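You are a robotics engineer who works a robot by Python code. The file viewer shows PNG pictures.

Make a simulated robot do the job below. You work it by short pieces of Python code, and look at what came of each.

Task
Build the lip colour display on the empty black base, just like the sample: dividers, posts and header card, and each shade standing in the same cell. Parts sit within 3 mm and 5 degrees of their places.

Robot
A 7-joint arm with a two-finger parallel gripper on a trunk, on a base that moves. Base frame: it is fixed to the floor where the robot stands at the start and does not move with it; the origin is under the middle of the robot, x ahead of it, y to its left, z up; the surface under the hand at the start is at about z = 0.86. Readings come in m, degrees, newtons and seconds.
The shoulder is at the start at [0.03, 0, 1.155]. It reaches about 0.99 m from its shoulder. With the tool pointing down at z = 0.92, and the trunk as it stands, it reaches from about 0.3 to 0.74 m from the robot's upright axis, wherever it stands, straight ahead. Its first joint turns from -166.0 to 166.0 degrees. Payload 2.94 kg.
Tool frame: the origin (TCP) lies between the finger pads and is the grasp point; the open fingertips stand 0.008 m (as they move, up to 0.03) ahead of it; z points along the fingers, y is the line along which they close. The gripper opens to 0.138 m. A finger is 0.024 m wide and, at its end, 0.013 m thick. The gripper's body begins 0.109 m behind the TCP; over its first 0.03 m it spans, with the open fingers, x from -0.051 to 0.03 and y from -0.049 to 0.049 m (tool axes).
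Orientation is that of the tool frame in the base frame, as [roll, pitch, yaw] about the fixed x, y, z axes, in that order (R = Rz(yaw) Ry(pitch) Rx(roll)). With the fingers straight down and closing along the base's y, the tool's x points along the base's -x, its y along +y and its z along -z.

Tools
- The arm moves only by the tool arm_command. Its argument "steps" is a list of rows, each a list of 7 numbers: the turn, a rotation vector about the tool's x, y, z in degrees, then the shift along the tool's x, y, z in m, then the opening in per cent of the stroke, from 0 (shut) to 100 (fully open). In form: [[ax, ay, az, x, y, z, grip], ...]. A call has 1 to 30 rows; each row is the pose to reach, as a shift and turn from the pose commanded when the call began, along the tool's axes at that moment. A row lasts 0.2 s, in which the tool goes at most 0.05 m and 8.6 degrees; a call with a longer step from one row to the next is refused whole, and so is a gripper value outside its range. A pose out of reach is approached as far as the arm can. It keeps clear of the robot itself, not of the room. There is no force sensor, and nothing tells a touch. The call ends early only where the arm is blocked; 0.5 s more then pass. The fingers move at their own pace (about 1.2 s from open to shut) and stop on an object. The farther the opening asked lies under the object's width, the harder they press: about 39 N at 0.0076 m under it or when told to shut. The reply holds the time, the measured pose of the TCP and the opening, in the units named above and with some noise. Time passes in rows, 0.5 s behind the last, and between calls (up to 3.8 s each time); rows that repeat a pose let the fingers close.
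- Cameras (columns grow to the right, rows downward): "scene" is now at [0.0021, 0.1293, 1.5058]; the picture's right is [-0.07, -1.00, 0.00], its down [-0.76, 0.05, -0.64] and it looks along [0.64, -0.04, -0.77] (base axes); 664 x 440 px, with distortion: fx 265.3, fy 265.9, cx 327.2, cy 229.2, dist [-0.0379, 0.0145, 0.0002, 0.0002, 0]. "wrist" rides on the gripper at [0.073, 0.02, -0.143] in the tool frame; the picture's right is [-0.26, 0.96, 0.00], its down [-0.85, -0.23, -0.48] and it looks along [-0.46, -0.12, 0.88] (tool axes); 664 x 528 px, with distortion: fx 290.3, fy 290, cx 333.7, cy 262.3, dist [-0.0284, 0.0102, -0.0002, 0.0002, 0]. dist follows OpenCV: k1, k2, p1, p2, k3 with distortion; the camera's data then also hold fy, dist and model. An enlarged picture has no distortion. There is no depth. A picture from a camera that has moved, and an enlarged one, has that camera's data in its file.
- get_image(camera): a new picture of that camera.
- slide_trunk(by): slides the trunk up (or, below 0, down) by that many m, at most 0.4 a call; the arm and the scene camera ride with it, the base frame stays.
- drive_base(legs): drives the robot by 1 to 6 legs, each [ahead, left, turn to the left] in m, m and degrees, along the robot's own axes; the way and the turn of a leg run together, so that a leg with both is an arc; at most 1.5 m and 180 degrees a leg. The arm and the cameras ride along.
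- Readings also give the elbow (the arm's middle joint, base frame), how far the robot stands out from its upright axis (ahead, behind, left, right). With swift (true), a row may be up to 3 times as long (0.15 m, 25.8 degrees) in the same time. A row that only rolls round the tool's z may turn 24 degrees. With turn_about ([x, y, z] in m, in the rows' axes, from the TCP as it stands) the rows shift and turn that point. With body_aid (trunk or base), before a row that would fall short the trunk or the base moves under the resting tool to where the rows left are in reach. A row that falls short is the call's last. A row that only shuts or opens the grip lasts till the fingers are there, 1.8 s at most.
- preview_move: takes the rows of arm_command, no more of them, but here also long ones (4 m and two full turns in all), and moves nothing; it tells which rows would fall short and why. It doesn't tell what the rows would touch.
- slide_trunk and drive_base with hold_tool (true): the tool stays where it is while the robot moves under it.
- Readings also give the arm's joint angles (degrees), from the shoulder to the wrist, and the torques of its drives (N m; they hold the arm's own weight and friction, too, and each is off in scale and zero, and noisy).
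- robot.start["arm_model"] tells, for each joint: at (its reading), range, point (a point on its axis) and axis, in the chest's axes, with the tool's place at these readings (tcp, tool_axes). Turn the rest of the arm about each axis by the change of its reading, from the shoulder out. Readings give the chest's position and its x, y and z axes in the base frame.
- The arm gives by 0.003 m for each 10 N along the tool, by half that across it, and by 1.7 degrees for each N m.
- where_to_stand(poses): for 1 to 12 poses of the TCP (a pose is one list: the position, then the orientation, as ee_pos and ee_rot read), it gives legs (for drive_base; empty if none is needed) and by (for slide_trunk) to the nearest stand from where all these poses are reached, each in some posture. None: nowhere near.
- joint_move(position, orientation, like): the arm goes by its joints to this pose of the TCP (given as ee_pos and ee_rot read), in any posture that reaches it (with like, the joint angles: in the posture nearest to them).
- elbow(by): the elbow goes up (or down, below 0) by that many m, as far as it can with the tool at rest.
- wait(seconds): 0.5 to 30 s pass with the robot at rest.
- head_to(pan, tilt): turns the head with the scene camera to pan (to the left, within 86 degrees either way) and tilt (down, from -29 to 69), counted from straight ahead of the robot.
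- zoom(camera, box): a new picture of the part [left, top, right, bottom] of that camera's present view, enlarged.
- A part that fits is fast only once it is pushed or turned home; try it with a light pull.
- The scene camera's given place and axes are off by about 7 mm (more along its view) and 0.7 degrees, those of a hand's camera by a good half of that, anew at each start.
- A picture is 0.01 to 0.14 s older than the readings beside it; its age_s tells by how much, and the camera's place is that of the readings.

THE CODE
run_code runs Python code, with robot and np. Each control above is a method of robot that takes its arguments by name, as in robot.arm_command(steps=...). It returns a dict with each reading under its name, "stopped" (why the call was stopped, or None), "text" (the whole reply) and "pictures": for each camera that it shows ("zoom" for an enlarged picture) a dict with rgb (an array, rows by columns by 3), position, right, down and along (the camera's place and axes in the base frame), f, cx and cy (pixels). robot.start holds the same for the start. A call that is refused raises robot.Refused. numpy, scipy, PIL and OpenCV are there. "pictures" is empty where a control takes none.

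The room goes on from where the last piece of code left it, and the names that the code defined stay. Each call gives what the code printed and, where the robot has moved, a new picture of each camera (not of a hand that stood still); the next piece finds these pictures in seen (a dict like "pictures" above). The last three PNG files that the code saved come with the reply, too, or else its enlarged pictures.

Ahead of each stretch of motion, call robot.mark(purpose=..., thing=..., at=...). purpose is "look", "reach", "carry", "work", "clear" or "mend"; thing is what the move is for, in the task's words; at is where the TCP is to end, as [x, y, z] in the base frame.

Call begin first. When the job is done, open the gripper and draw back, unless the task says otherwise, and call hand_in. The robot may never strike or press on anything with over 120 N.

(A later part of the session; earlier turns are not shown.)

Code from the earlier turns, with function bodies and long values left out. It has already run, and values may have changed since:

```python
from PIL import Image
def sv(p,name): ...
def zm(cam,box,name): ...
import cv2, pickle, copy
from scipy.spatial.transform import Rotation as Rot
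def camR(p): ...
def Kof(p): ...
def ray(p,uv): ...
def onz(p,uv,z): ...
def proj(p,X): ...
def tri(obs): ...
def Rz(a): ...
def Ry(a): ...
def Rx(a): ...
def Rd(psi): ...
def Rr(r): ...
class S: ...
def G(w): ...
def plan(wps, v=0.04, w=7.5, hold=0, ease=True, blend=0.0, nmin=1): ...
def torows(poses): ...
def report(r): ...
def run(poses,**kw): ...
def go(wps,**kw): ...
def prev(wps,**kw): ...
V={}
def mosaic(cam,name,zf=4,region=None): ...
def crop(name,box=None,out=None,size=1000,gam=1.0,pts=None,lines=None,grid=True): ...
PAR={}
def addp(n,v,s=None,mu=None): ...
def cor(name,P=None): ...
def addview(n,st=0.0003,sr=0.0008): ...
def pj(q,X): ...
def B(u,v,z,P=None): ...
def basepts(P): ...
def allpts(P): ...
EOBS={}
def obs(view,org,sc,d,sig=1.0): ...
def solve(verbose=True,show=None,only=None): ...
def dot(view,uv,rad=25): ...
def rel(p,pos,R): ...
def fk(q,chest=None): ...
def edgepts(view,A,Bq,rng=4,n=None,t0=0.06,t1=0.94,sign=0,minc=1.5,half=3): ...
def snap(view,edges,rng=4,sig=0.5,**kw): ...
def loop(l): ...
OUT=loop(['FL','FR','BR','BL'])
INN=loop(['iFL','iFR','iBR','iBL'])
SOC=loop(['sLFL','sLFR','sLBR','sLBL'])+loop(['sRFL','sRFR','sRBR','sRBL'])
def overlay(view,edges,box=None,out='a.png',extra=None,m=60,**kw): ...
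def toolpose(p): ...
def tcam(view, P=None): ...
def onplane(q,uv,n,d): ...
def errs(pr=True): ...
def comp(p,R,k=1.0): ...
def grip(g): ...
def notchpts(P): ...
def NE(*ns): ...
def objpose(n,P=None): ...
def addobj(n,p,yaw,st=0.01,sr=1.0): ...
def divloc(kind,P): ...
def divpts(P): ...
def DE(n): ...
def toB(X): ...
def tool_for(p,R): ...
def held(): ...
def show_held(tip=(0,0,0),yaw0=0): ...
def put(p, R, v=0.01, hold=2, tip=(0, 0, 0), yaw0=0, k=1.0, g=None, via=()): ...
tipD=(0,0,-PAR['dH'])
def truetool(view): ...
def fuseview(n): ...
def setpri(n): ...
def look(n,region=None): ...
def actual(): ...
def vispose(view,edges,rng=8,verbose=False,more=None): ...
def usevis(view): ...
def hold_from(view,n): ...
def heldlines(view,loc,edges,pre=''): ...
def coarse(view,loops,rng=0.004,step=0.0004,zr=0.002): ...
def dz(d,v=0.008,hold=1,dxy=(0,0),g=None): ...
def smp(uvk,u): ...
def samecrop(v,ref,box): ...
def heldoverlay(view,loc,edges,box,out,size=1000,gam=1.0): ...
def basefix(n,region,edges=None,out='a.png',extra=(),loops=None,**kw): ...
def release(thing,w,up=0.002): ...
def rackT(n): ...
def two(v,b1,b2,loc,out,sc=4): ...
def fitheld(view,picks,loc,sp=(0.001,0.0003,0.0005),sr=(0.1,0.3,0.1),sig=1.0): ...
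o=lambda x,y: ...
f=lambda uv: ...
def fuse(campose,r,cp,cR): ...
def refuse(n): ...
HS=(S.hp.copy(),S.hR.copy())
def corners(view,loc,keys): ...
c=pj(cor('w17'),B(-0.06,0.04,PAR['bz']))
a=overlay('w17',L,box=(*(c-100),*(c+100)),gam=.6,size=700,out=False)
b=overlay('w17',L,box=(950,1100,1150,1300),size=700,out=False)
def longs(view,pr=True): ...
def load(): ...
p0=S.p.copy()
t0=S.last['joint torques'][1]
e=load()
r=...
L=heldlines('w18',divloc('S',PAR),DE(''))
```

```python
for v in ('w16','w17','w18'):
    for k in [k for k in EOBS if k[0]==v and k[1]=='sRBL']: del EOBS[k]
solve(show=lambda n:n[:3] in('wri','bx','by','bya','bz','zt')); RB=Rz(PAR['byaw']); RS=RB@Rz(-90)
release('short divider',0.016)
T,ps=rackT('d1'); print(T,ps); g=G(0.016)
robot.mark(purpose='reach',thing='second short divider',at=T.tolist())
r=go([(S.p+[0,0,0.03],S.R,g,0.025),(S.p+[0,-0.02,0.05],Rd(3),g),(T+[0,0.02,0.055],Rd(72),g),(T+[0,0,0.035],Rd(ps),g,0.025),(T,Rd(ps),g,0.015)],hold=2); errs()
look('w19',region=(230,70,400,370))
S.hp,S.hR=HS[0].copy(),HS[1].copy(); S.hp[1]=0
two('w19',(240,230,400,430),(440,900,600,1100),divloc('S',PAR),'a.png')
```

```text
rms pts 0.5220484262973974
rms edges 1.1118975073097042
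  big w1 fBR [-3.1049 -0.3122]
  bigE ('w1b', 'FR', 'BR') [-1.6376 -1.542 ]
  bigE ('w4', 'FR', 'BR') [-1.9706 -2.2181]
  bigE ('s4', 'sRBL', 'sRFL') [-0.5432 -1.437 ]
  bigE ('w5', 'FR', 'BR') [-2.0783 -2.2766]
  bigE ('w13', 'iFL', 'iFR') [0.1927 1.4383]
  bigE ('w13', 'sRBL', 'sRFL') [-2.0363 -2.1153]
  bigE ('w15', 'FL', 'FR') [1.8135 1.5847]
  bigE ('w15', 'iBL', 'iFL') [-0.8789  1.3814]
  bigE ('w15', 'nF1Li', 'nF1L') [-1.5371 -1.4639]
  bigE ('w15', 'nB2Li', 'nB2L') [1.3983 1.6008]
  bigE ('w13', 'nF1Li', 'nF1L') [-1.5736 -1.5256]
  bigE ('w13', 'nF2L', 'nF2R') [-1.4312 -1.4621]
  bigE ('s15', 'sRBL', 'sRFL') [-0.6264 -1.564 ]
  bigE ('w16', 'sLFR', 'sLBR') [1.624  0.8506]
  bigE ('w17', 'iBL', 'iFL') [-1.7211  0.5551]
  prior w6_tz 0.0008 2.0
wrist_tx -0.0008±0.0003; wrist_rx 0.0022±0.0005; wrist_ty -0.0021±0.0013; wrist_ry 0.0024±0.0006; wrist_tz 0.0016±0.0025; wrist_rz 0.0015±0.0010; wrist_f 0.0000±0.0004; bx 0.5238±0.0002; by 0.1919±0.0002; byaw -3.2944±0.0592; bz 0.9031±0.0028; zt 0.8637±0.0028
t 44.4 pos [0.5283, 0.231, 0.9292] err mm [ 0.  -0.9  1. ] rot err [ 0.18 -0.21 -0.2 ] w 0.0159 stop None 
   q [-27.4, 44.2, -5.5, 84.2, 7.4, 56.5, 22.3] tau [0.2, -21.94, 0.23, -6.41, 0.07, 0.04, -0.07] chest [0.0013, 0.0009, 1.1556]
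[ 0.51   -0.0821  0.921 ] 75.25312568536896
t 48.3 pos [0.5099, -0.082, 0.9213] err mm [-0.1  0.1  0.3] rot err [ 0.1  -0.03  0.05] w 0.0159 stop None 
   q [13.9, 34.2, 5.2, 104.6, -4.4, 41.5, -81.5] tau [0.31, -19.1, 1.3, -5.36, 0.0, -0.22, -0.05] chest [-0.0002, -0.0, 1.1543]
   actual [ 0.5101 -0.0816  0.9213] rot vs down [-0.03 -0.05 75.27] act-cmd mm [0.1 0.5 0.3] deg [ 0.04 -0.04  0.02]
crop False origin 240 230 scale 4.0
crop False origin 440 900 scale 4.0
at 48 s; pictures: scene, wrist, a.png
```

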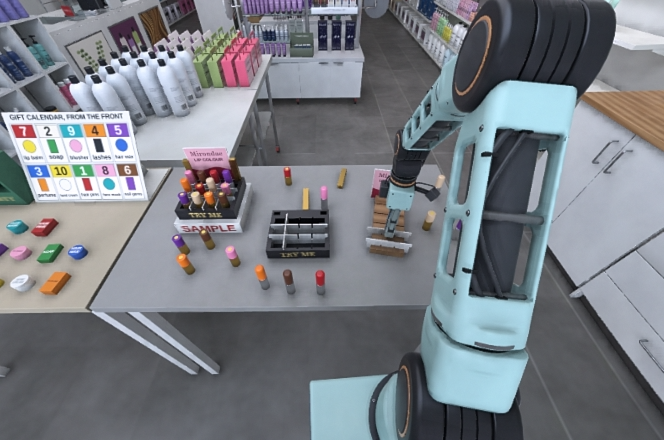

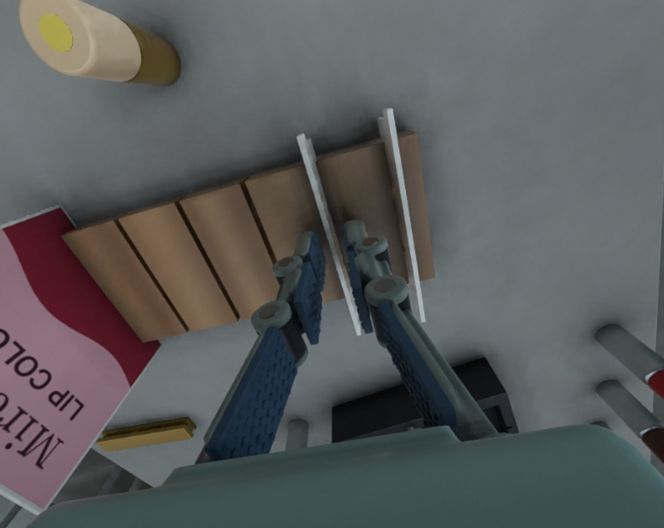

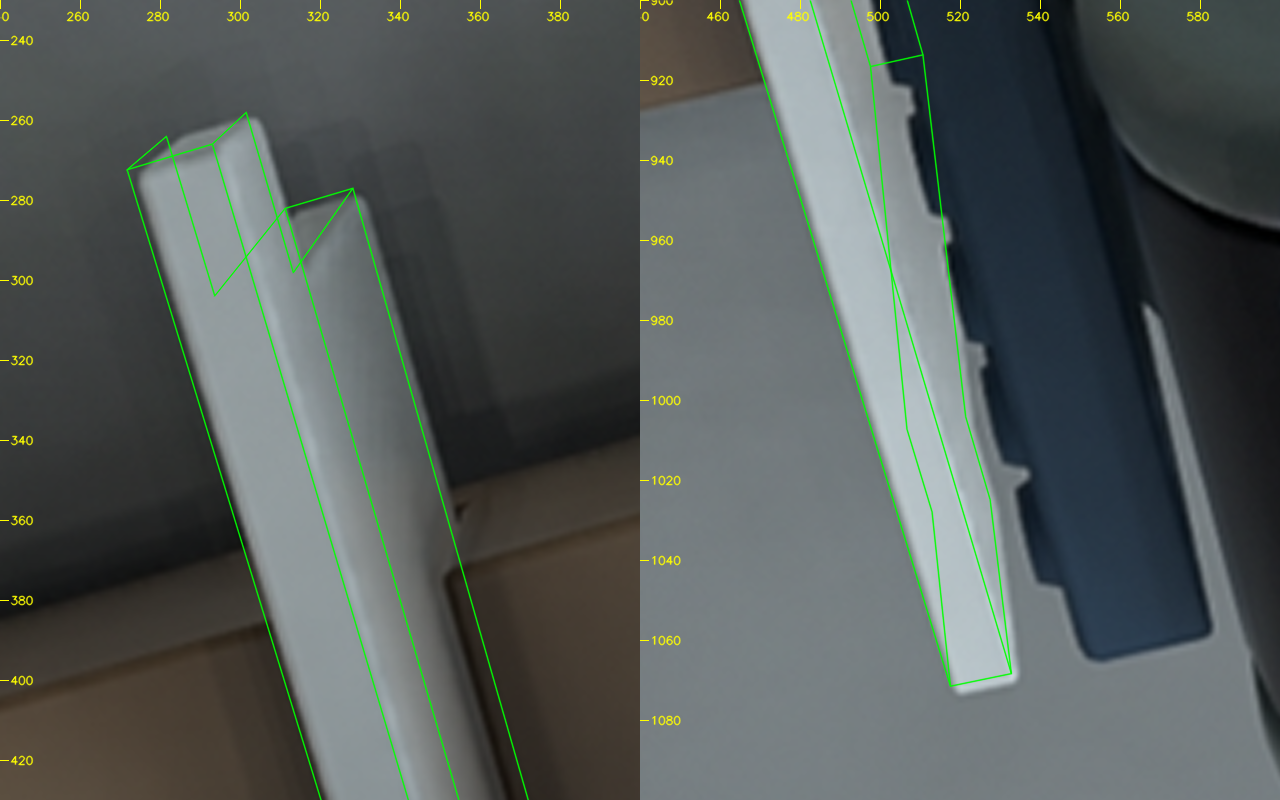

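```python
fitheld('w19',dict(RBt=o(138,176),RFe=o(259,118),RFb=o(366,198),RFi=o(312,275),LBt=(519,1073.5),LFt=(535,1070)),divloc('S',PAR),sp=(0.001,0.001,0.0005),sr=(0.3,0.3,0.3))
def square_up():
    # the pads centre and square the part; its tilt in their plane stays
    e=Rot.from_matrix(S.hR@HS[1].T).as_rotvec(); e[0]=0; e[2]=0; S.hR=Rot.from_rotvec(e).as_matrix()@HS[1]; S.hp[1]=0.0
square_up(); grip(0)
def carry_short(v,thing):
    tp,tR=tool_for(B(0.0,v,PAR['bz']+0.0150+PAR['dH']),RS)
    robot.mark(purpose='carry',thing=thing,at=[*tp[:2],0.929])
    r=go([(S.p+[0,0,0.03],S.R,0,0.02),(S.p+[0,0.004,0.06],S.R,0,0.03),(tp+[0,-0.02,0.025],tR,0),(tp+[0,0,0.014],tR,0,0.02),(tp,tR,0,0.008)],hold=3); errs()
def check_short(n):
    basefix(n,(130,40,540,400),edges=OUT+INN[1:]+SOC[:3]+SOC[4:7]); show_held(tipD,-90)
    L=heldlines(n,divloc('S',PAR),DE(''))
    overlay(n,OUT+INN+SOC+NE('F0','F1','F2')+L,gam=.7,size=1200,out='a.png')
    q=tcam(n); c=pj(q,S.hp+S.hR@[0,-0.062,-0.02]); c2=pj(q,S.hp+S.hR@[0,0.066,0])
    a=overlay(n,L+NE('F0','F1','F2'),box=(*(c-80),*(c+80)),gam=.6,size=640,out=False); b=overlay(n,L,box=(*(c2-80),*(c2+80)),size=640,out=False); Image.fromarray(np.hstack([a,b])).save('b.png')
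carry_short(0.0,'second short divider'); check_short('w20'); longs('w20');
```

```text
held [-0.24  0.31 13.2 ] changed [-0.27  0.31 -0.04] [-0.08 -0.19  0.04] res [ 0.8 -0.3  0.3  0.1  0.  -0.7 -1.3  0.8  0.4 -0.2 -0.3  0.2]
t 49.1 pos [0.5099, -0.082, 0.9213] err mm [-0.1  0.1  0.3] rot err [ 0.1  -0.03  0.05] w 0.0029 stop None 
   q [13.9, 34.2, 5.2, 104.6, -4.4, 41.5, -81.5] tau [0.21, -18.49, 1.33, -5.75, -0.01, -0.11, -0.07] chest [-0.0002, -0.0, 1.1543]
t 53.4 pos [0.5226, 0.1919, 0.9723] err mm [-0.9 -0.1  1.3] rot err [ 0.13 -0.15  0.21] w 0.0029 stop None 
   q [-25.8, 34.4, -6.2, 93.7, 4.5, 51.9, 21.1] tau [0.08, -19.97, 0.21, -6.67, -0.01, -0.09, -0.04] chest [-0.0002, -0.0, 1.1543]
   actual [0.5229 0.1918 0.9716] rot vs down [ 0.05 -0.13 -3.16] act-cmd mm [-0.7 -0.1  0.5] deg [ 0.08 -0.08  0.15]
coarse [0.6 0.6 0. ] 17.8
12 edges rms edges 1.3446231871859295
  bigE ('w20', 'iBL', 'iFL') [-1.3899  0.4309]
  bigE ('w20', 'sRBR', 'sRBL') [-2.177   0.2675]
  prior w6_tz 0.0008 2.0
w20_tx 0.0005±0.0001; w20_ty 0.0004±0.0001; w20_tz 0.0000±0.0001
   vision [0.5234 0.1923 0.9716] act-cmd mm [-0.2  0.3  0.6] deg [ 0.06 -0.17  0.12]
   held tip in base frame mm [-0.05  0.36 15.66] rot [ 0.07 -0.17  0.12]
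crop a.png origin 158 129 scale 0.9577
crop False origin 639 340 scale 4.0
crop False origin 855 1116 scale 4.0
[[-19.5 -19.6 -19.6 -19.6]
 [ 20.4   nan  20.4  20.4]]
at 53 s; pictures: scene, wrist, a.png, b.png
```

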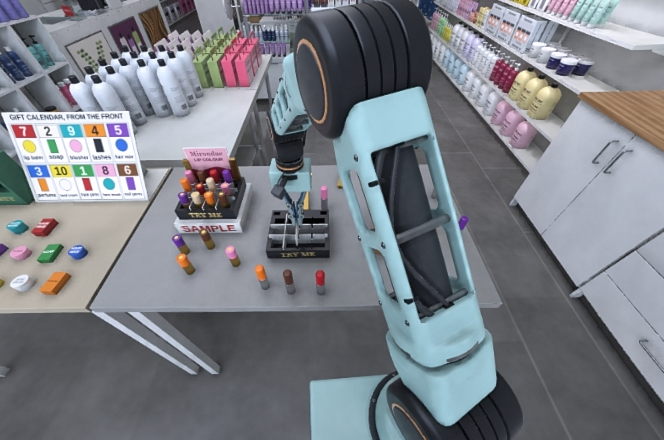

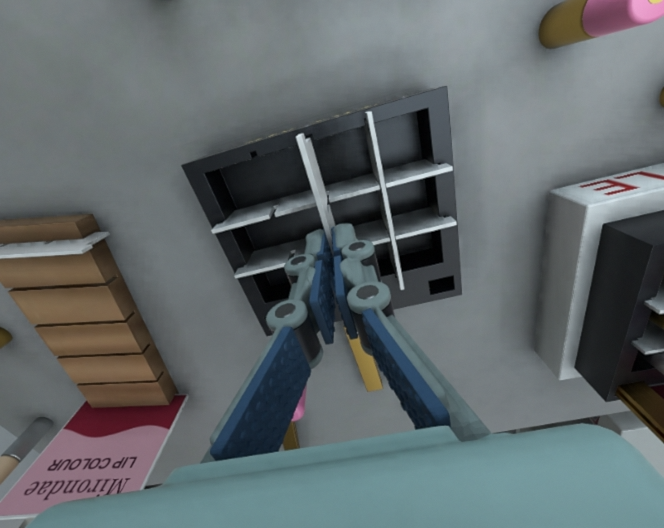

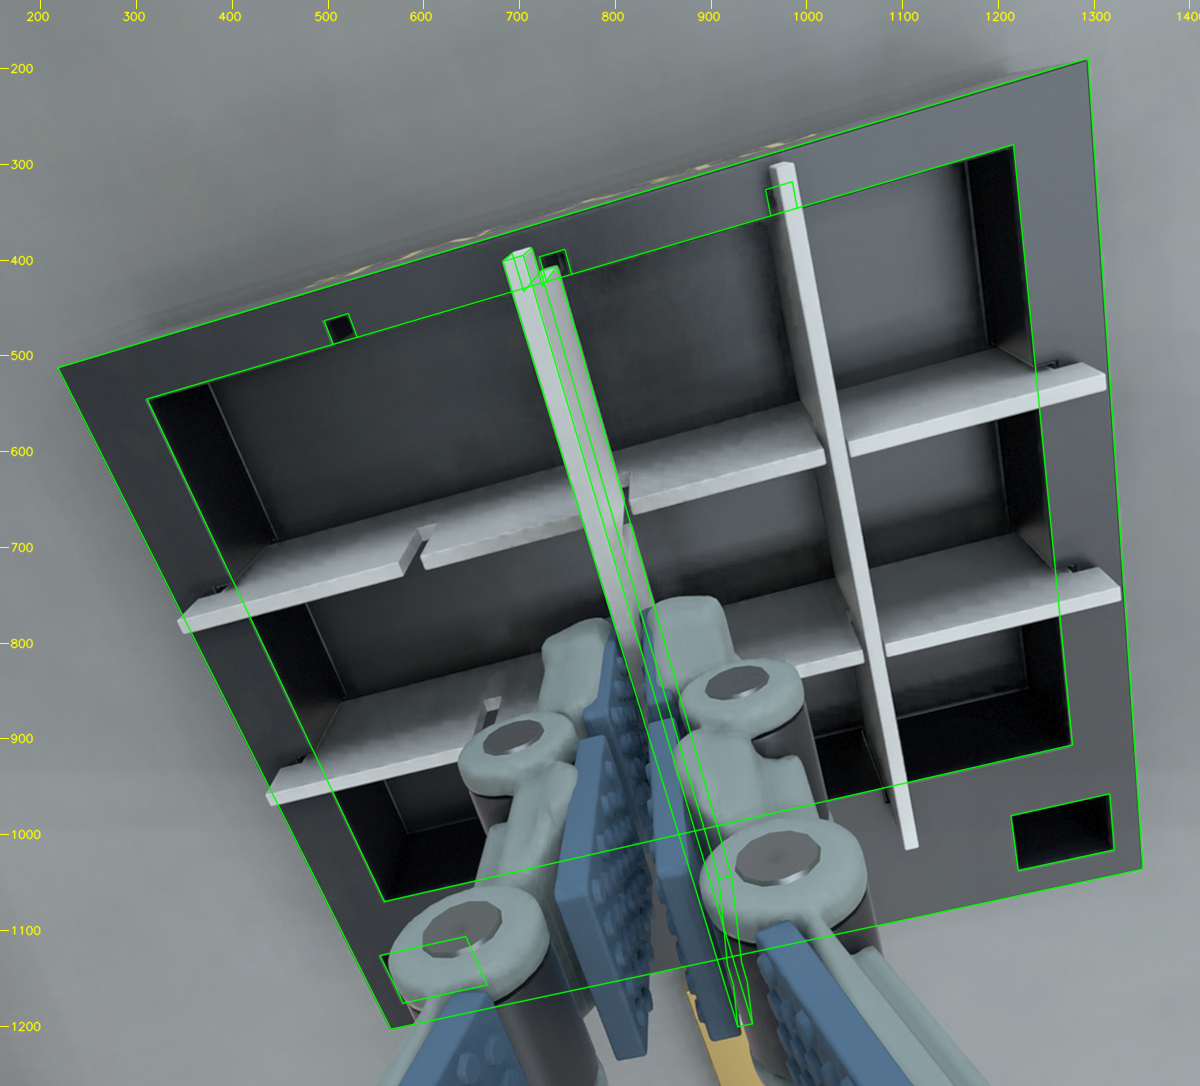

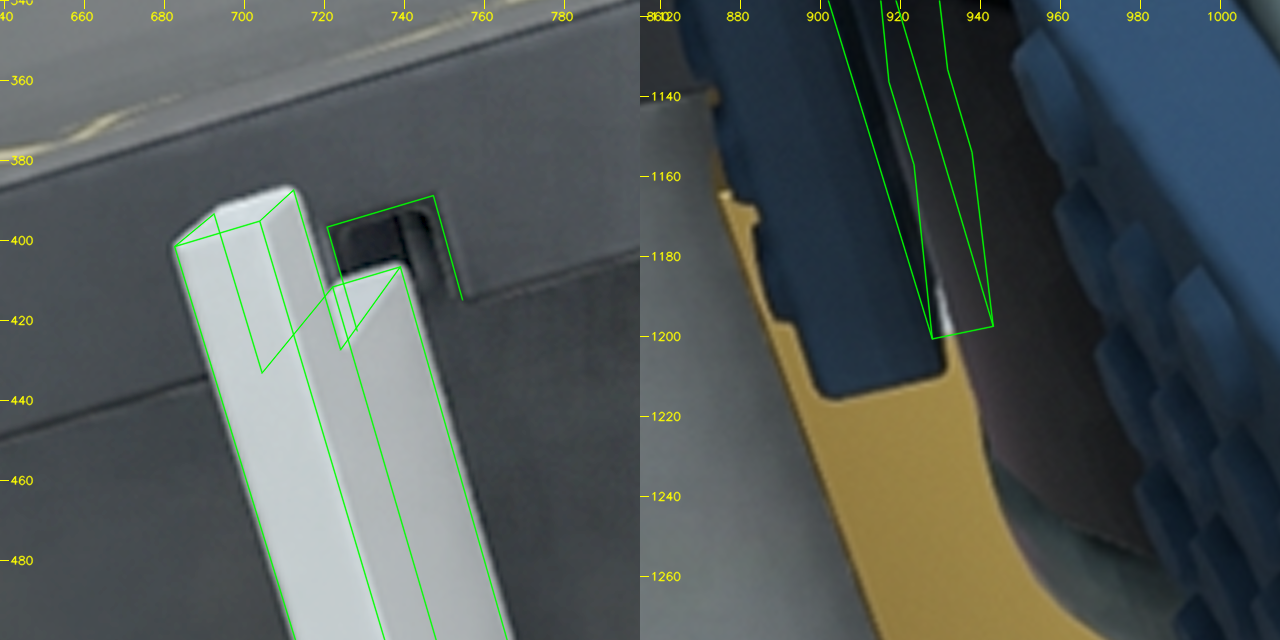

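```python
p0=S.p.copy(); R1=Rz(-0.1)@S.R
r=go([(p0+[-0.0002,-0.0004,-0.002],R1,0,0.002),(p0+[-0.0002,-0.0004,-0.014],R1,0,0.004)],hold=2,ease=False); load()
check_short('w21')
```

```text
t 54.9 pos [0.5234, 0.1907, 0.9586] err mm [ 0.1 -0.9  1.6] rot err [ 0.13 -0.15  0.31] w 0.0029 stop None 
   q [-25.6, 35.6, -6.1, 94.3, 4.6, 50.1, 20.8] tau [-0.2, -20.41, 0.04, -6.56, -0.03, -0.09, -0.02] chest [-0.0002, -0.0, 1.1543]
   reports - cmd mm [-0.1 -0.8  1. ]
coarse [0.2 0.2 0. ] 21.0
12 edges rms edges 1.253174245465711
  bigE ('w21', 'sRFL', 'sRFR') [-2.5617 -0.105 ]
  prior w6_tz 0.0008 2.0
w21_tx 0.0000±0.0001; w21_ty 0.0001±0.0001; w21_tz -0.0003±0.0001
   vision [0.5233 0.1911 0.9573] act-cmd mm [-0.  -0.4  0.3] deg [ 0.18 -0.12  0.2 ]
   held tip in base frame mm [-0.07 -0.65  1.38] rot [ 0.19 -0.11  0.1 ]
crop a.png origin 123 121 scale 0.9091
crop False origin 639 340 scale 4.0
crop False origin 855 1116 scale 4.0
at 55 s; pictures: scene, wrist, a.png, b.png
```

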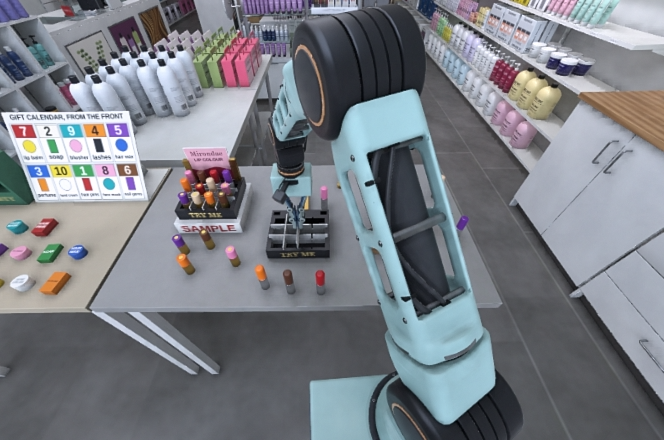

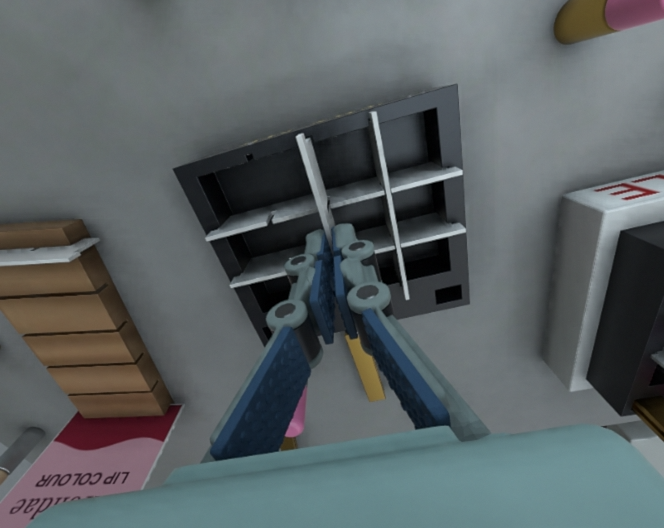

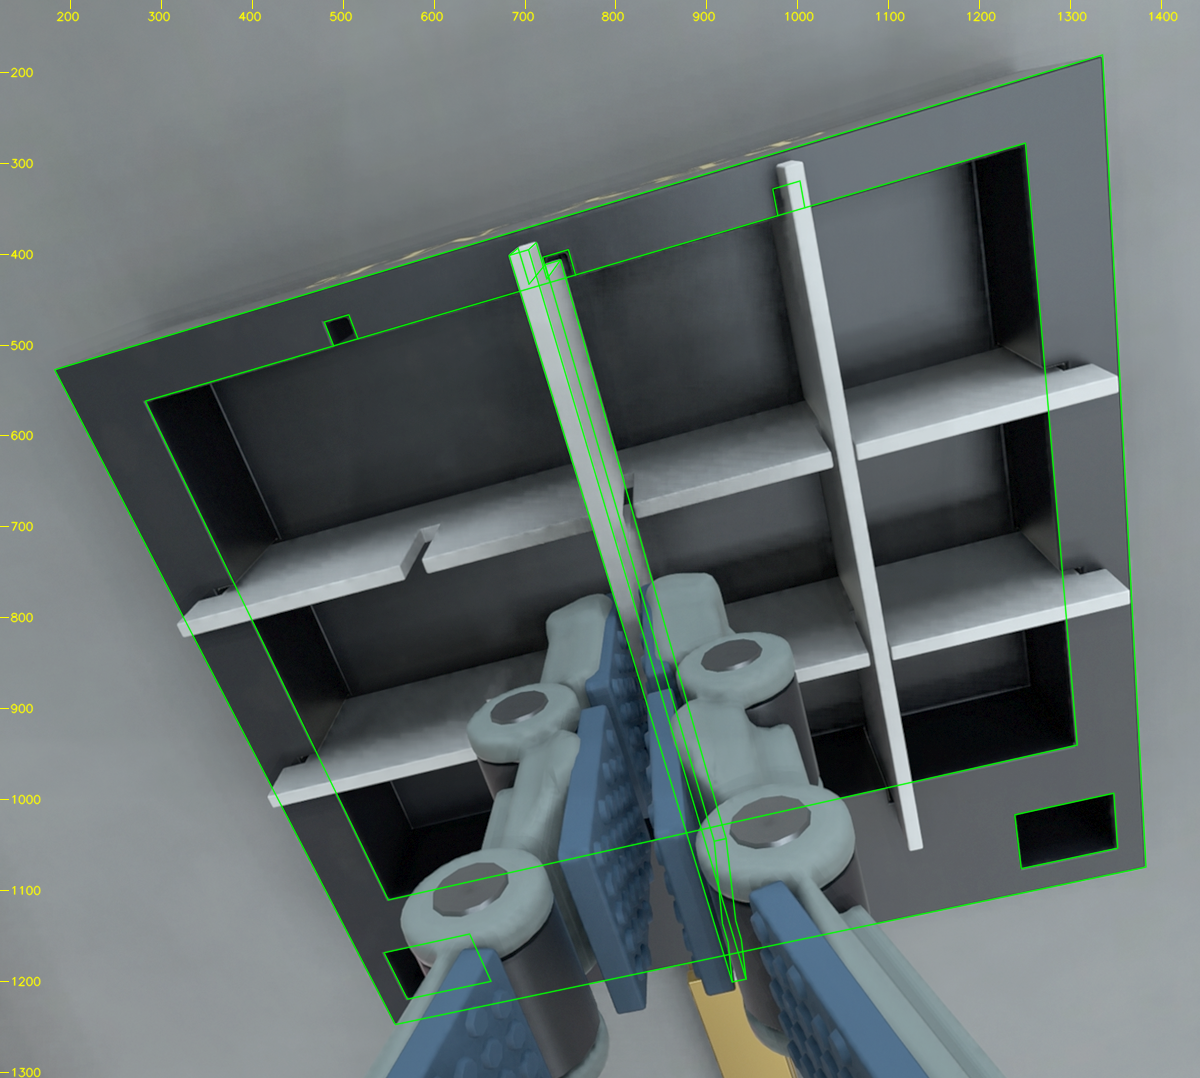

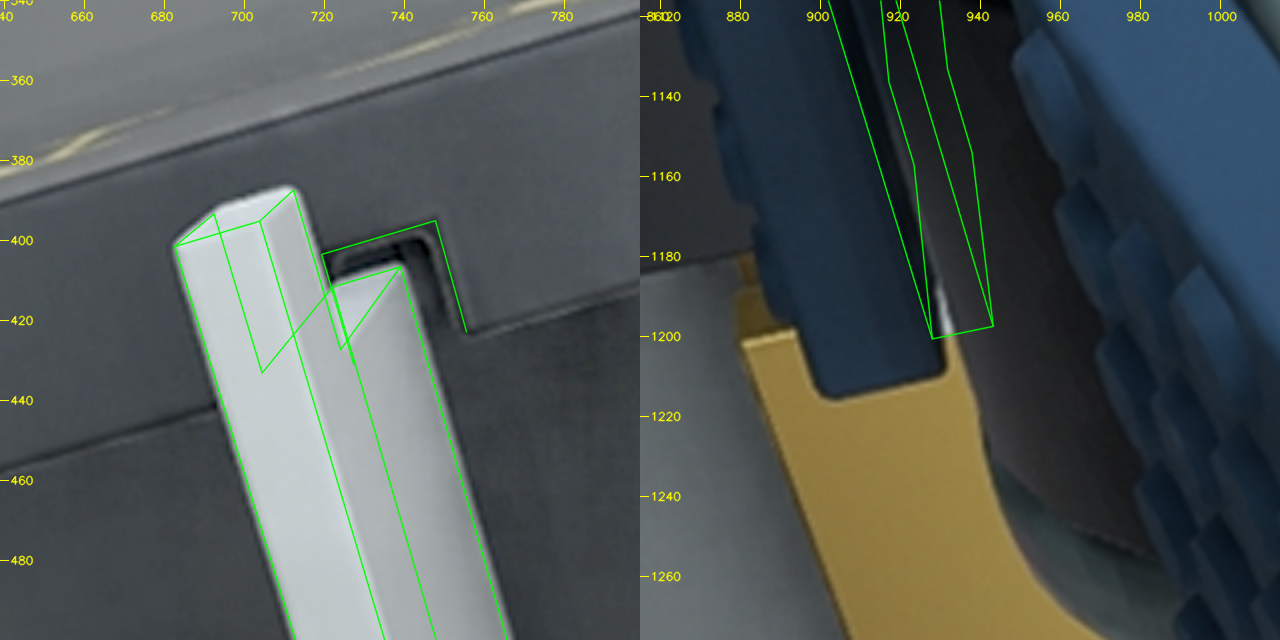

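```python
def enter_short(dx,dy,z_now,dpsi=0):
    p0=S.p.copy()+[dx,dy,0]; t0=S.last['joint torques'][1]; R1=Rz(dpsi)@S.R; zz=lambda z:np.array([0,0,z-z_now])
    r=go([(p0+zz(z_now-0.0003),R1,0,0.001),(p0+zz(-0.0045),R1,0,0.002)],hold=1,ease=False); e=load()
    look('tmp',region=(250,100,400,370)); d=heldshift()
    if d>2.5 or r['joint torques'][1]-t0>2.5: print('CAUGHT at rim'); return
    r=go([(p0+[0.0002,0,0]+zz(-0.0125),R1,0,0.003)],hold=1,ease=False); e=load()
    if e>2.2 or r['joint torques'][1]-t0>2.5: print('CAUGHT at slots'); return
    r=go([(p0+[0.0001,0,0]+zz(-0.0292),R1,0,0.006)],hold=2); load()
def heldshift():
    # how far the near end of the held part has moved in the picture since the hover
    q=tcam('tmp'); A=V['tmp']; Bv=V[S.ref]; X=S.hp+S.hR@[0,-0.064,-0.003]
    c=pj(q,X).astype(int); c0=pj(tcam(S.ref),X).astype(int)
    f=lambda im:(im.mean(2)>0.75*np.percentile(im.mean(2),95)).astype(np.float32)
    a=f(A['rgb'][c[1]-50:c[1]+50,c[0]-50:c[0]+50]); b=f(Bv['rgb'][c0[1]-35:c0[1]+35,c0[0]-35:c0[0]+35])
    m=cv2.matchTemplate(a,b,cv2.TM_SQDIFF); y,x=np.unravel_index(m.argmin(),m.shape); print('   held part shift px',x-15,y-15); return np.hypot(x-15,y-15)
S.ref='w21'; enter_short(0,0.00045,0.00138)
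check_short('w22')
mosaic('scene','s22',zf=6,region=(245,190,355,263)); crop('s22',out='c.png',size=1100,gam=.8);
```

```text
t 56.0 pos [0.5232, 0.1917, 0.956] err mm [-0.1 -0.3  4.8] rot err [ 0.09 -0.95  0.41] w 0.0029 stop None 
   q [-26.0, 35.5, -6.2, 94.9, 4.4, 48.8, 21.2] tau [-0.15, -15.81, 0.19, -4.36, 0.02, -0.39, -0.03] chest [-0.0007, -0.0002, 1.1547]
   reports - cmd mm [-0.3 -0.1  4.9]
   held part shift px 0 0
CAUGHT at rim
coarse [-0.2  0.6  0. ] 20.3
12 edges rms edges 0.9115787078991454
  bigE ('w22', 'iBR', 'iBL') [ 1.7509 -0.345 ]
  prior w6_tz 0.0008 2.0
w22_tx -0.0000±0.0001; w22_ty 0.0004±0.0001; w22_tz -0.0003±0.0001
   vision [0.5231 0.1922 0.9557] act-cmd mm [-0.3  0.2  4.5] deg [ 0.2  -0.91  0.21]
   held tip in base frame mm [ 0.32  0.5  -0.23] rot [ 0.26 -0.9   0.11]
crop a.png origin 107 119 scale 0.9016
crop False origin 639 340 scale 4.0
crop False origin 855 1116 scale 4.0
crop c.png origin 0 0 scale 1.6517
at 56 s; pictures: scene, wrist, a.png, b.png, c.png
```

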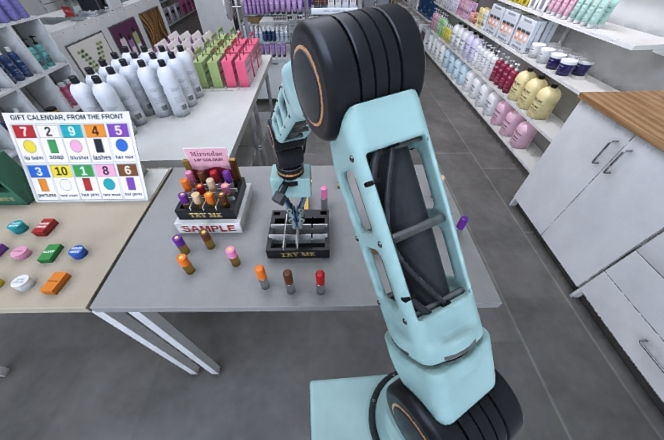

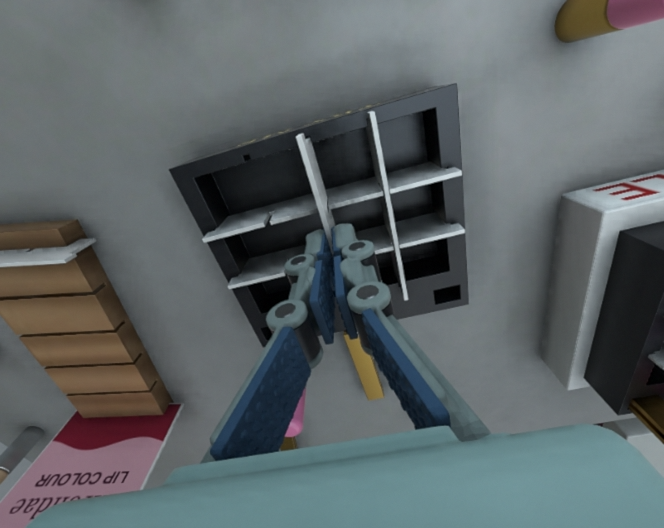

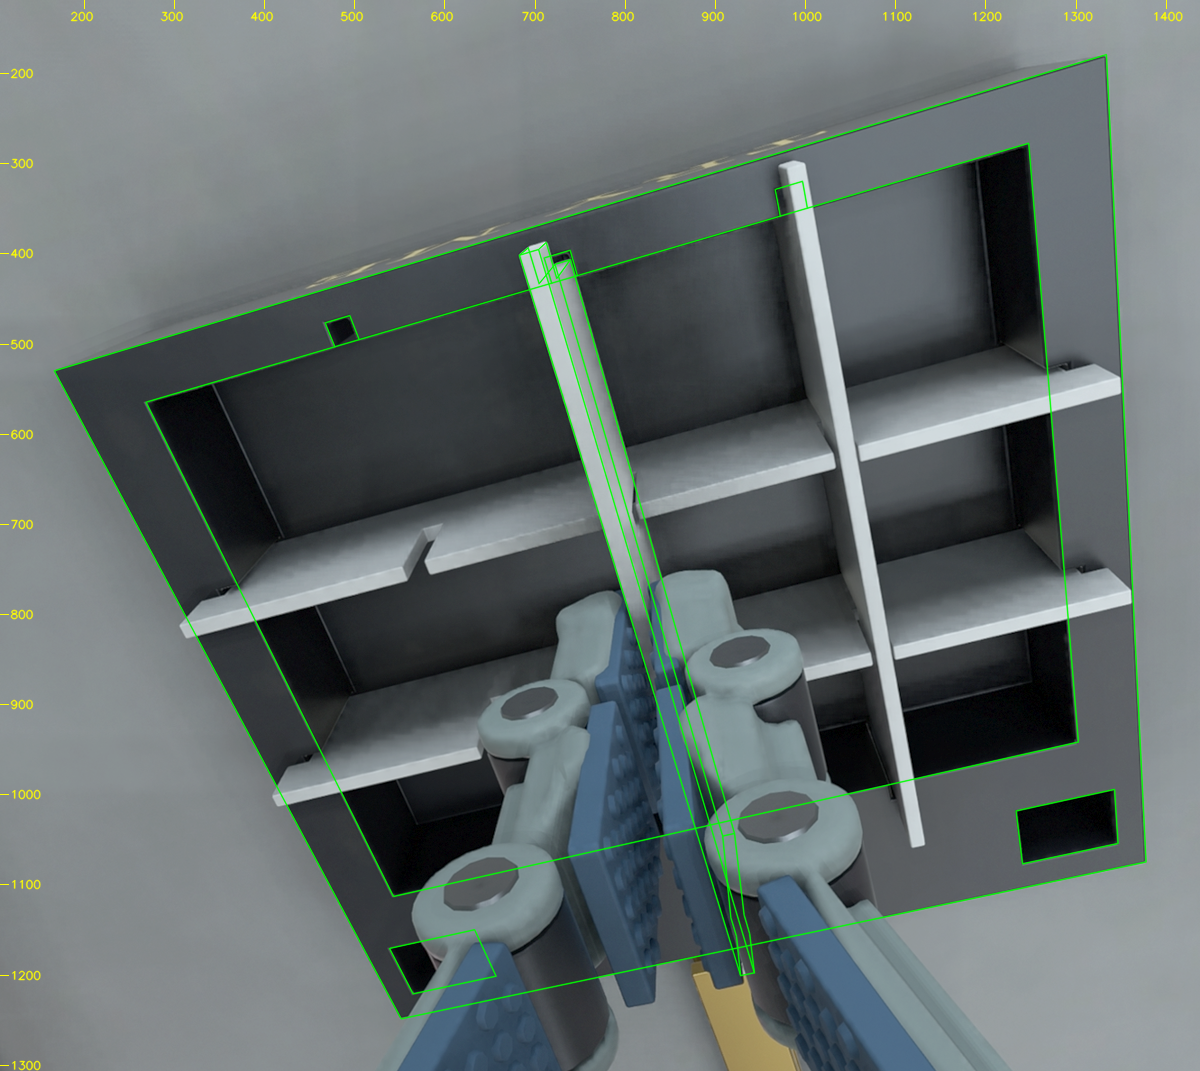

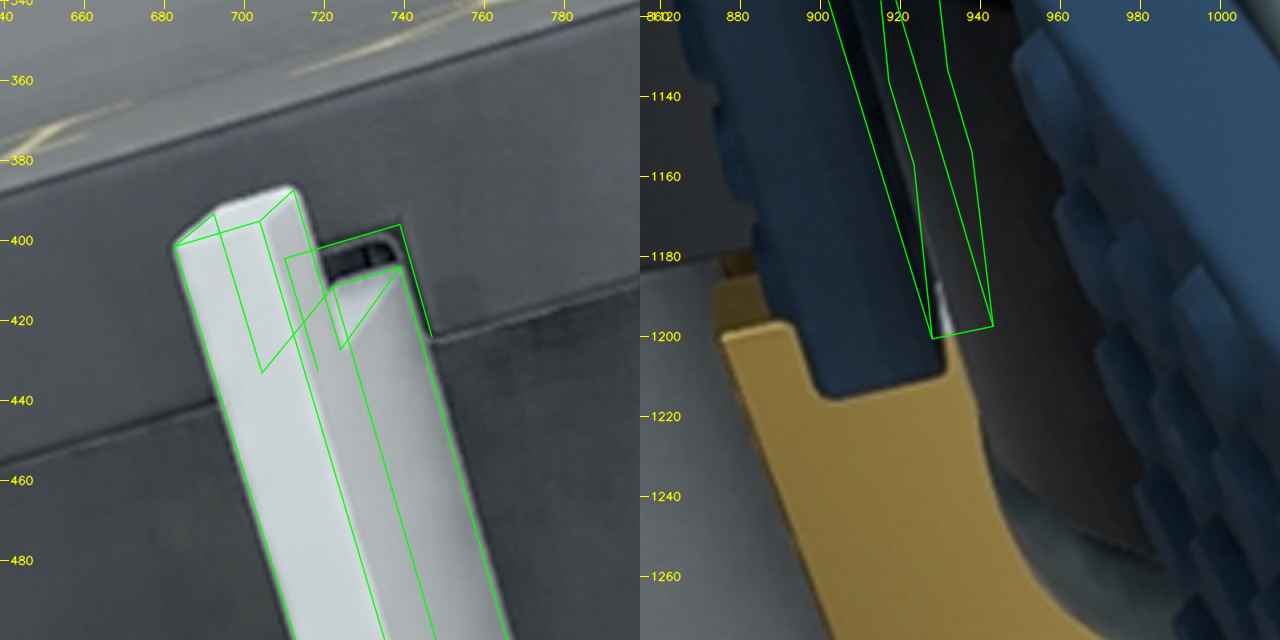

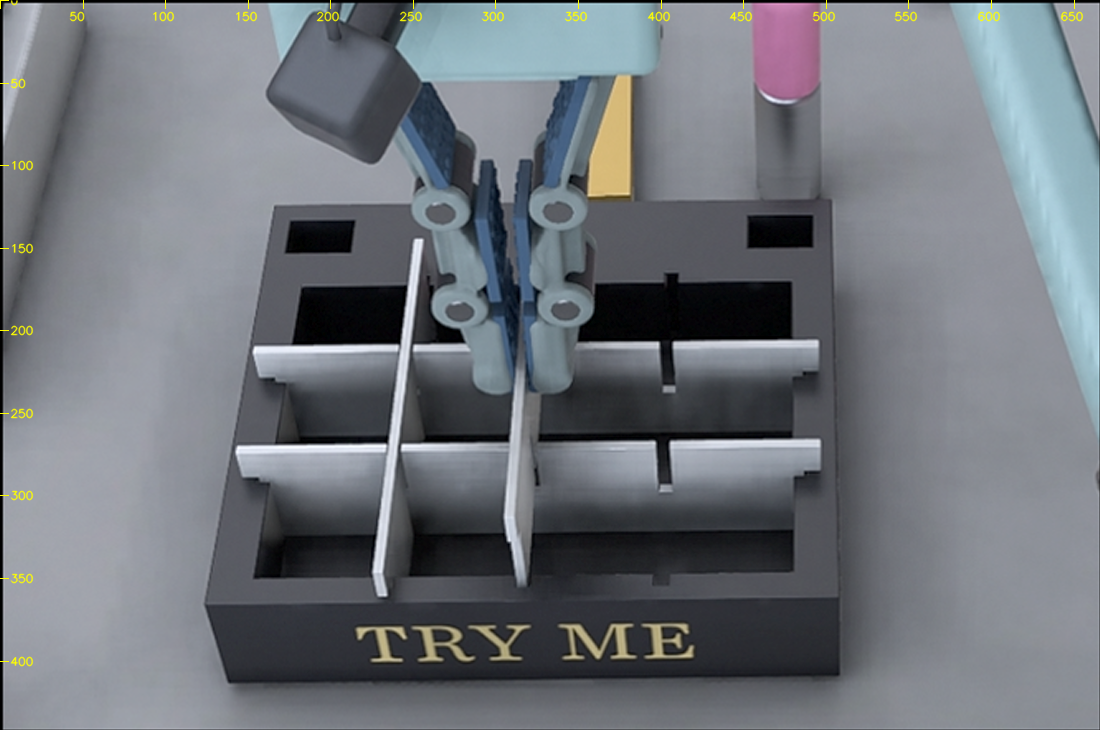

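```python
robot.mark(purpose='mend',thing='second short divider',at=[*S.p[:2],0.951])
p0=S.p.copy(); R1=Rz(-0.08)@S.R
r=go([(p0+[-0.0001,-0.0002,0.0038],R1,0,0.003),(p0+[-0.0003,-0.0005,0.0038],R1,0,0.0004),(p0+[-0.0003,-0.0005,0.0],R1,0,0.002)],hold=1,ease=False); load()
check_short('w23')
```

```text
t 57.4 pos [0.5243, 0.1905, 0.952] err mm [ 1.3 -1.   0.8] rot err [ 0.25  0.14 -0.11] w 0.0029 stop None 
   q [-25.6, 36.2, -6.0, 94.4, 4.9, 49.5, 21.1] tau [0.24, -19.26, 0.21, -6.23, 0.09, 0.01, -0.03] chest [0.0003, 0.0003, 1.1561]
   reports - cmd mm [ 0.2 -0.4  0.4]
coarse [-0.2  0.2  0. ] 20.1
12 edges rms edges 0.7189005849264137
  bigE ('w23', 'sRFL', 'sRFR') [-1.3049  0.0806]
  prior w6_tz 0.0008 2.0
w23_tx -0.0005±0.0001; w23_ty 0.0001±0.0001; w23_tz -0.0002±0.0001
   vision [0.5227 0.1914 0.9512] act-cmd mm [-0.3 -0.1  0.1] deg [ 0.27  0.08 -0.17]
   held tip in base frame mm [-0.88 -0.34 -4.68] rot [ 0.27  0.09 -0.35]
crop a.png origin 104 120 scale 0.8863
crop False origin 639 340 scale 4.0
crop False origin 855 1116 scale 4.0
at 57 s; pictures: scene, wrist, a.png, b.png
```

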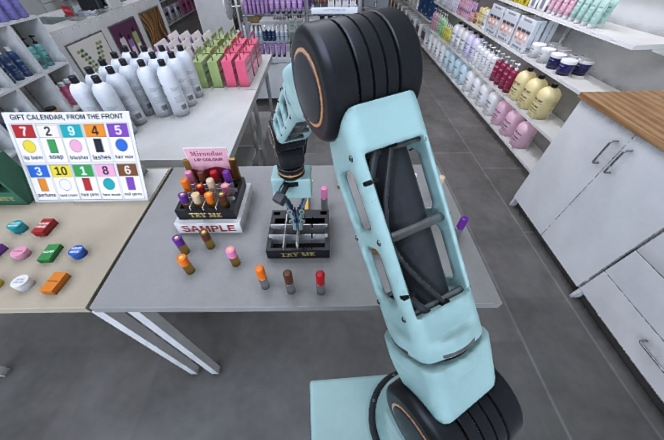

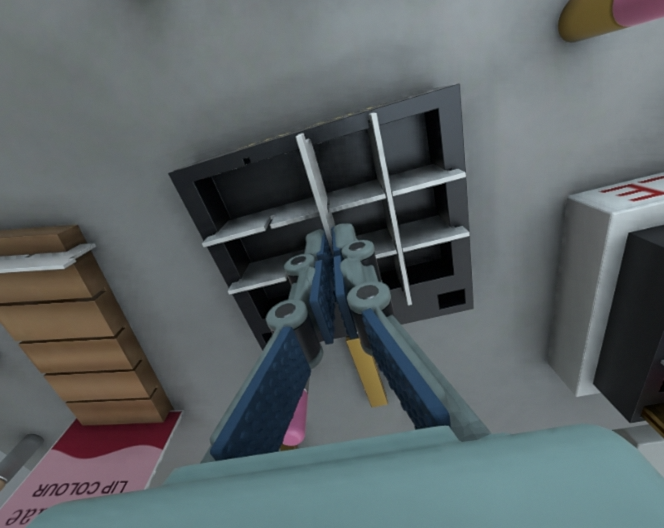

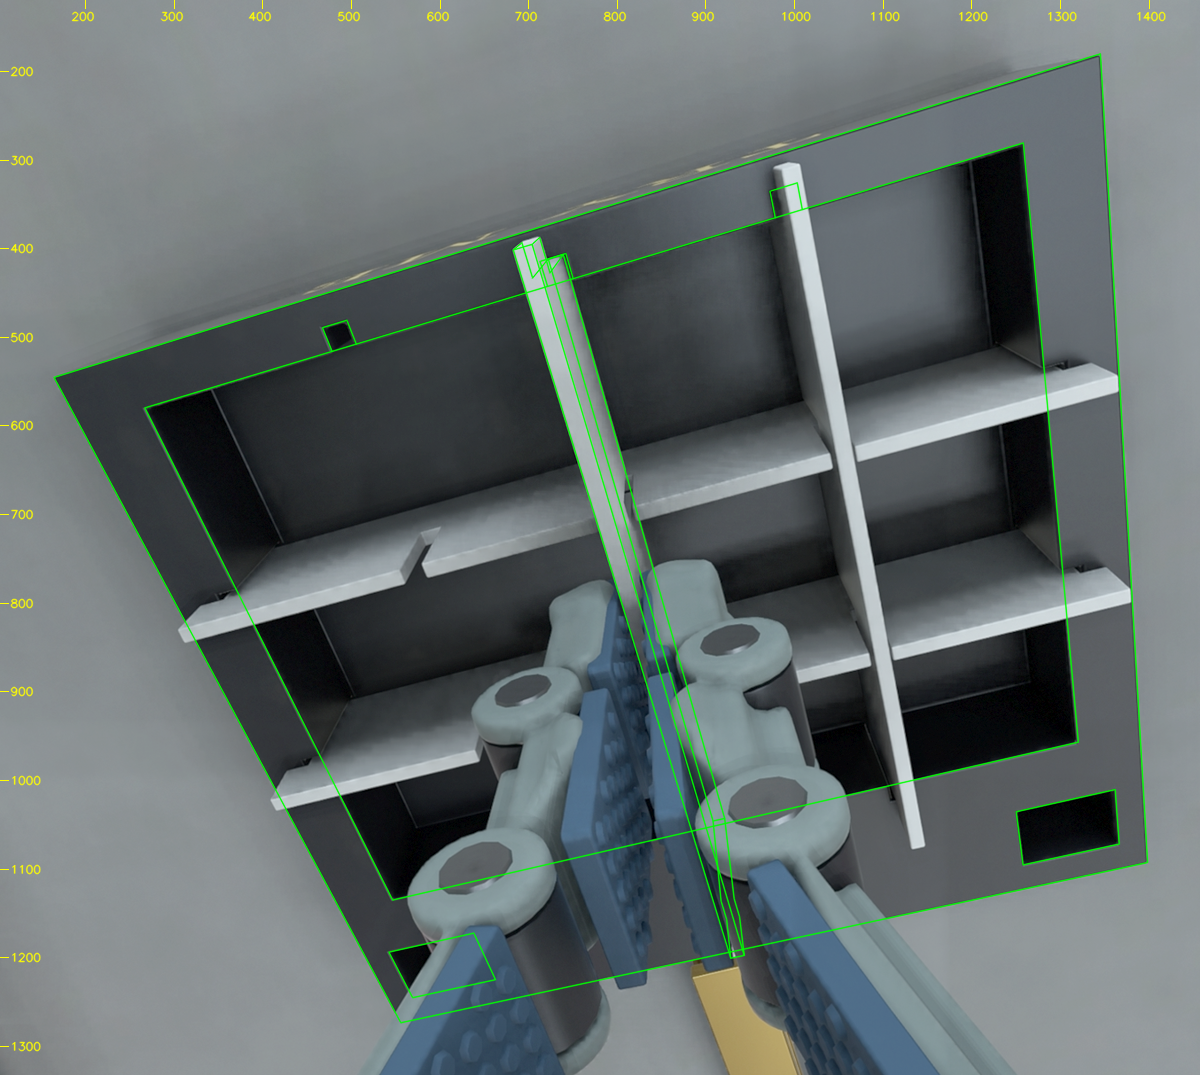

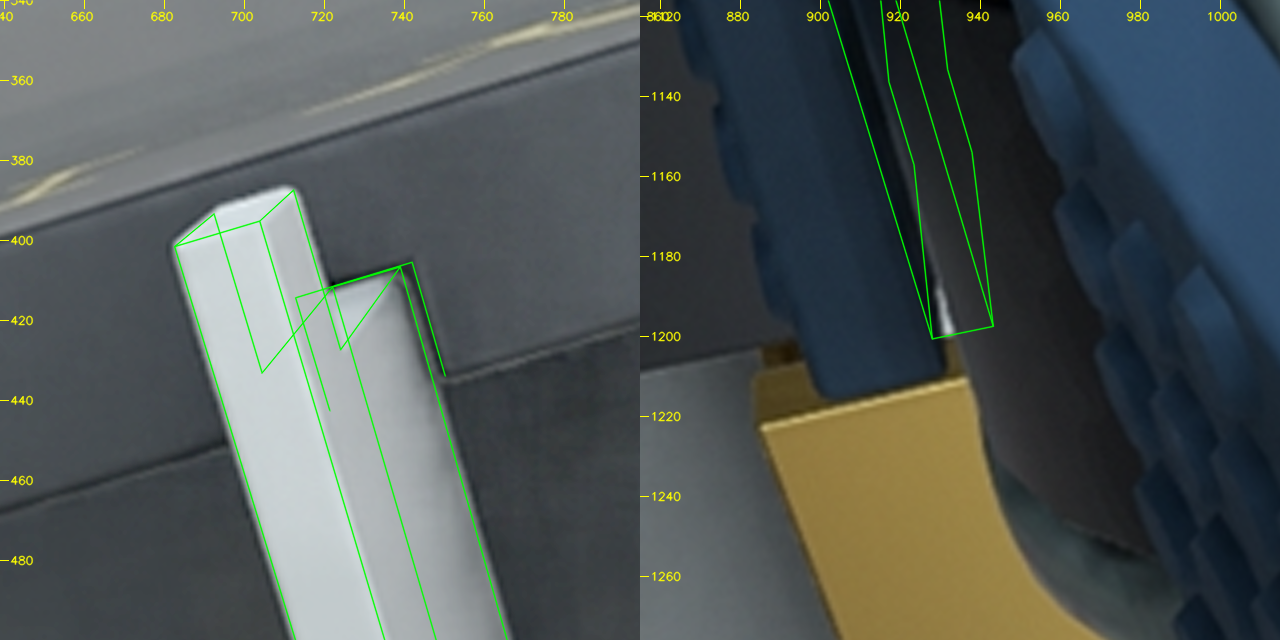

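```python
def finish_short(dx,dy,z_now,dpsi=0):
    p0=S.p.copy()+[dx,dy,0]; t0=S.last['joint torques'][1]; R1=Rz(dpsi)@S.R; zz=lambda z:np.array([0,0,z-z_now])
    r=go([(p0+zz(z_now-0.0008),R1,0,0.001),(p0+zz(-0.012),R1,0,0.0025)],hold=1,ease=False); e=load()
    if e>2.2 or r['joint torques'][1]-t0>2.5: print('CAUGHT at slots'); return
    r=go([(p0+zz(-0.0292),R1,0,0.006)],hold=2); load()
robot.mark(purpose='carry',thing='second short divider',at=[*S.p[:2],0.928])
finish_short(0.0009,0.0001,-0.00468,0.1)
check_short('w24')
mosaic('scene','s24',zf=6,region=(245,190,355,263)); crop('s24',out='c.png',size=1100,gam=.8);
```

```text
t 58.4 pos [0.523, 0.1913, 0.9448] err mm [-0.9 -0.3  1. ] rot err [ 0.25  0.14 -0.21] w 0.0029 stop None 
   q [-25.4, 37.1, -5.9, 94.3, 5.0, 48.7, 21.1] tau [0.23, -20.02, 0.28, -6.14, 0.04, -0.17, -0.07] chest [0.0002, 0.0003, 1.1561]
   reports - cmd mm [-0.3  0.1  0. ]
t 59.9 pos [0.5242, 0.1922, 0.9286] err mm [0.3 0.6 2. ] rot err [ 0.25  0.14 -0.21] w 0.0029 stop None 
   q [-25.3, 38.6, -5.7, 94.6, 5.1, 47.0, 20.9] tau [0.27, -18.29, 0.46, -5.18, 0.06, -0.31, -0.05] chest [-0.0002, 0.0001, 1.1562]
   reports - cmd mm [0.3 0.3 2.2]
coarse [-0.2 -0.2  0. ] 19.9
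12 edges rms edges 1.0662389308385494
  bigE ('w24', 'sRFL', 'sRFR') [-1.769  -0.0604]
  prior w6_tz 0.0008 2.0
w24_tx -0.0003±0.0000; w24_ty -0.0001±0.0001; w24_tz -0.0000±0.0000
   vision [0.5239 0.1917 0.9289] act-cmd mm [-0.   0.1  2.2] deg [ 0.29  0.12 -0.28]
   held tip in base frame mm [  0.28   0.07 -27.07] rot [ 0.28  0.14 -0.36]
crop a.png origin 17 96 scale 0.8048
crop False origin 639 340 scale 4.0
crop False origin 855 1116 scale 4.0
crop c.png origin 0 0 scale 1.6517
at 60 s; pictures: scene, wrist, a.png, b.png, c.png
```

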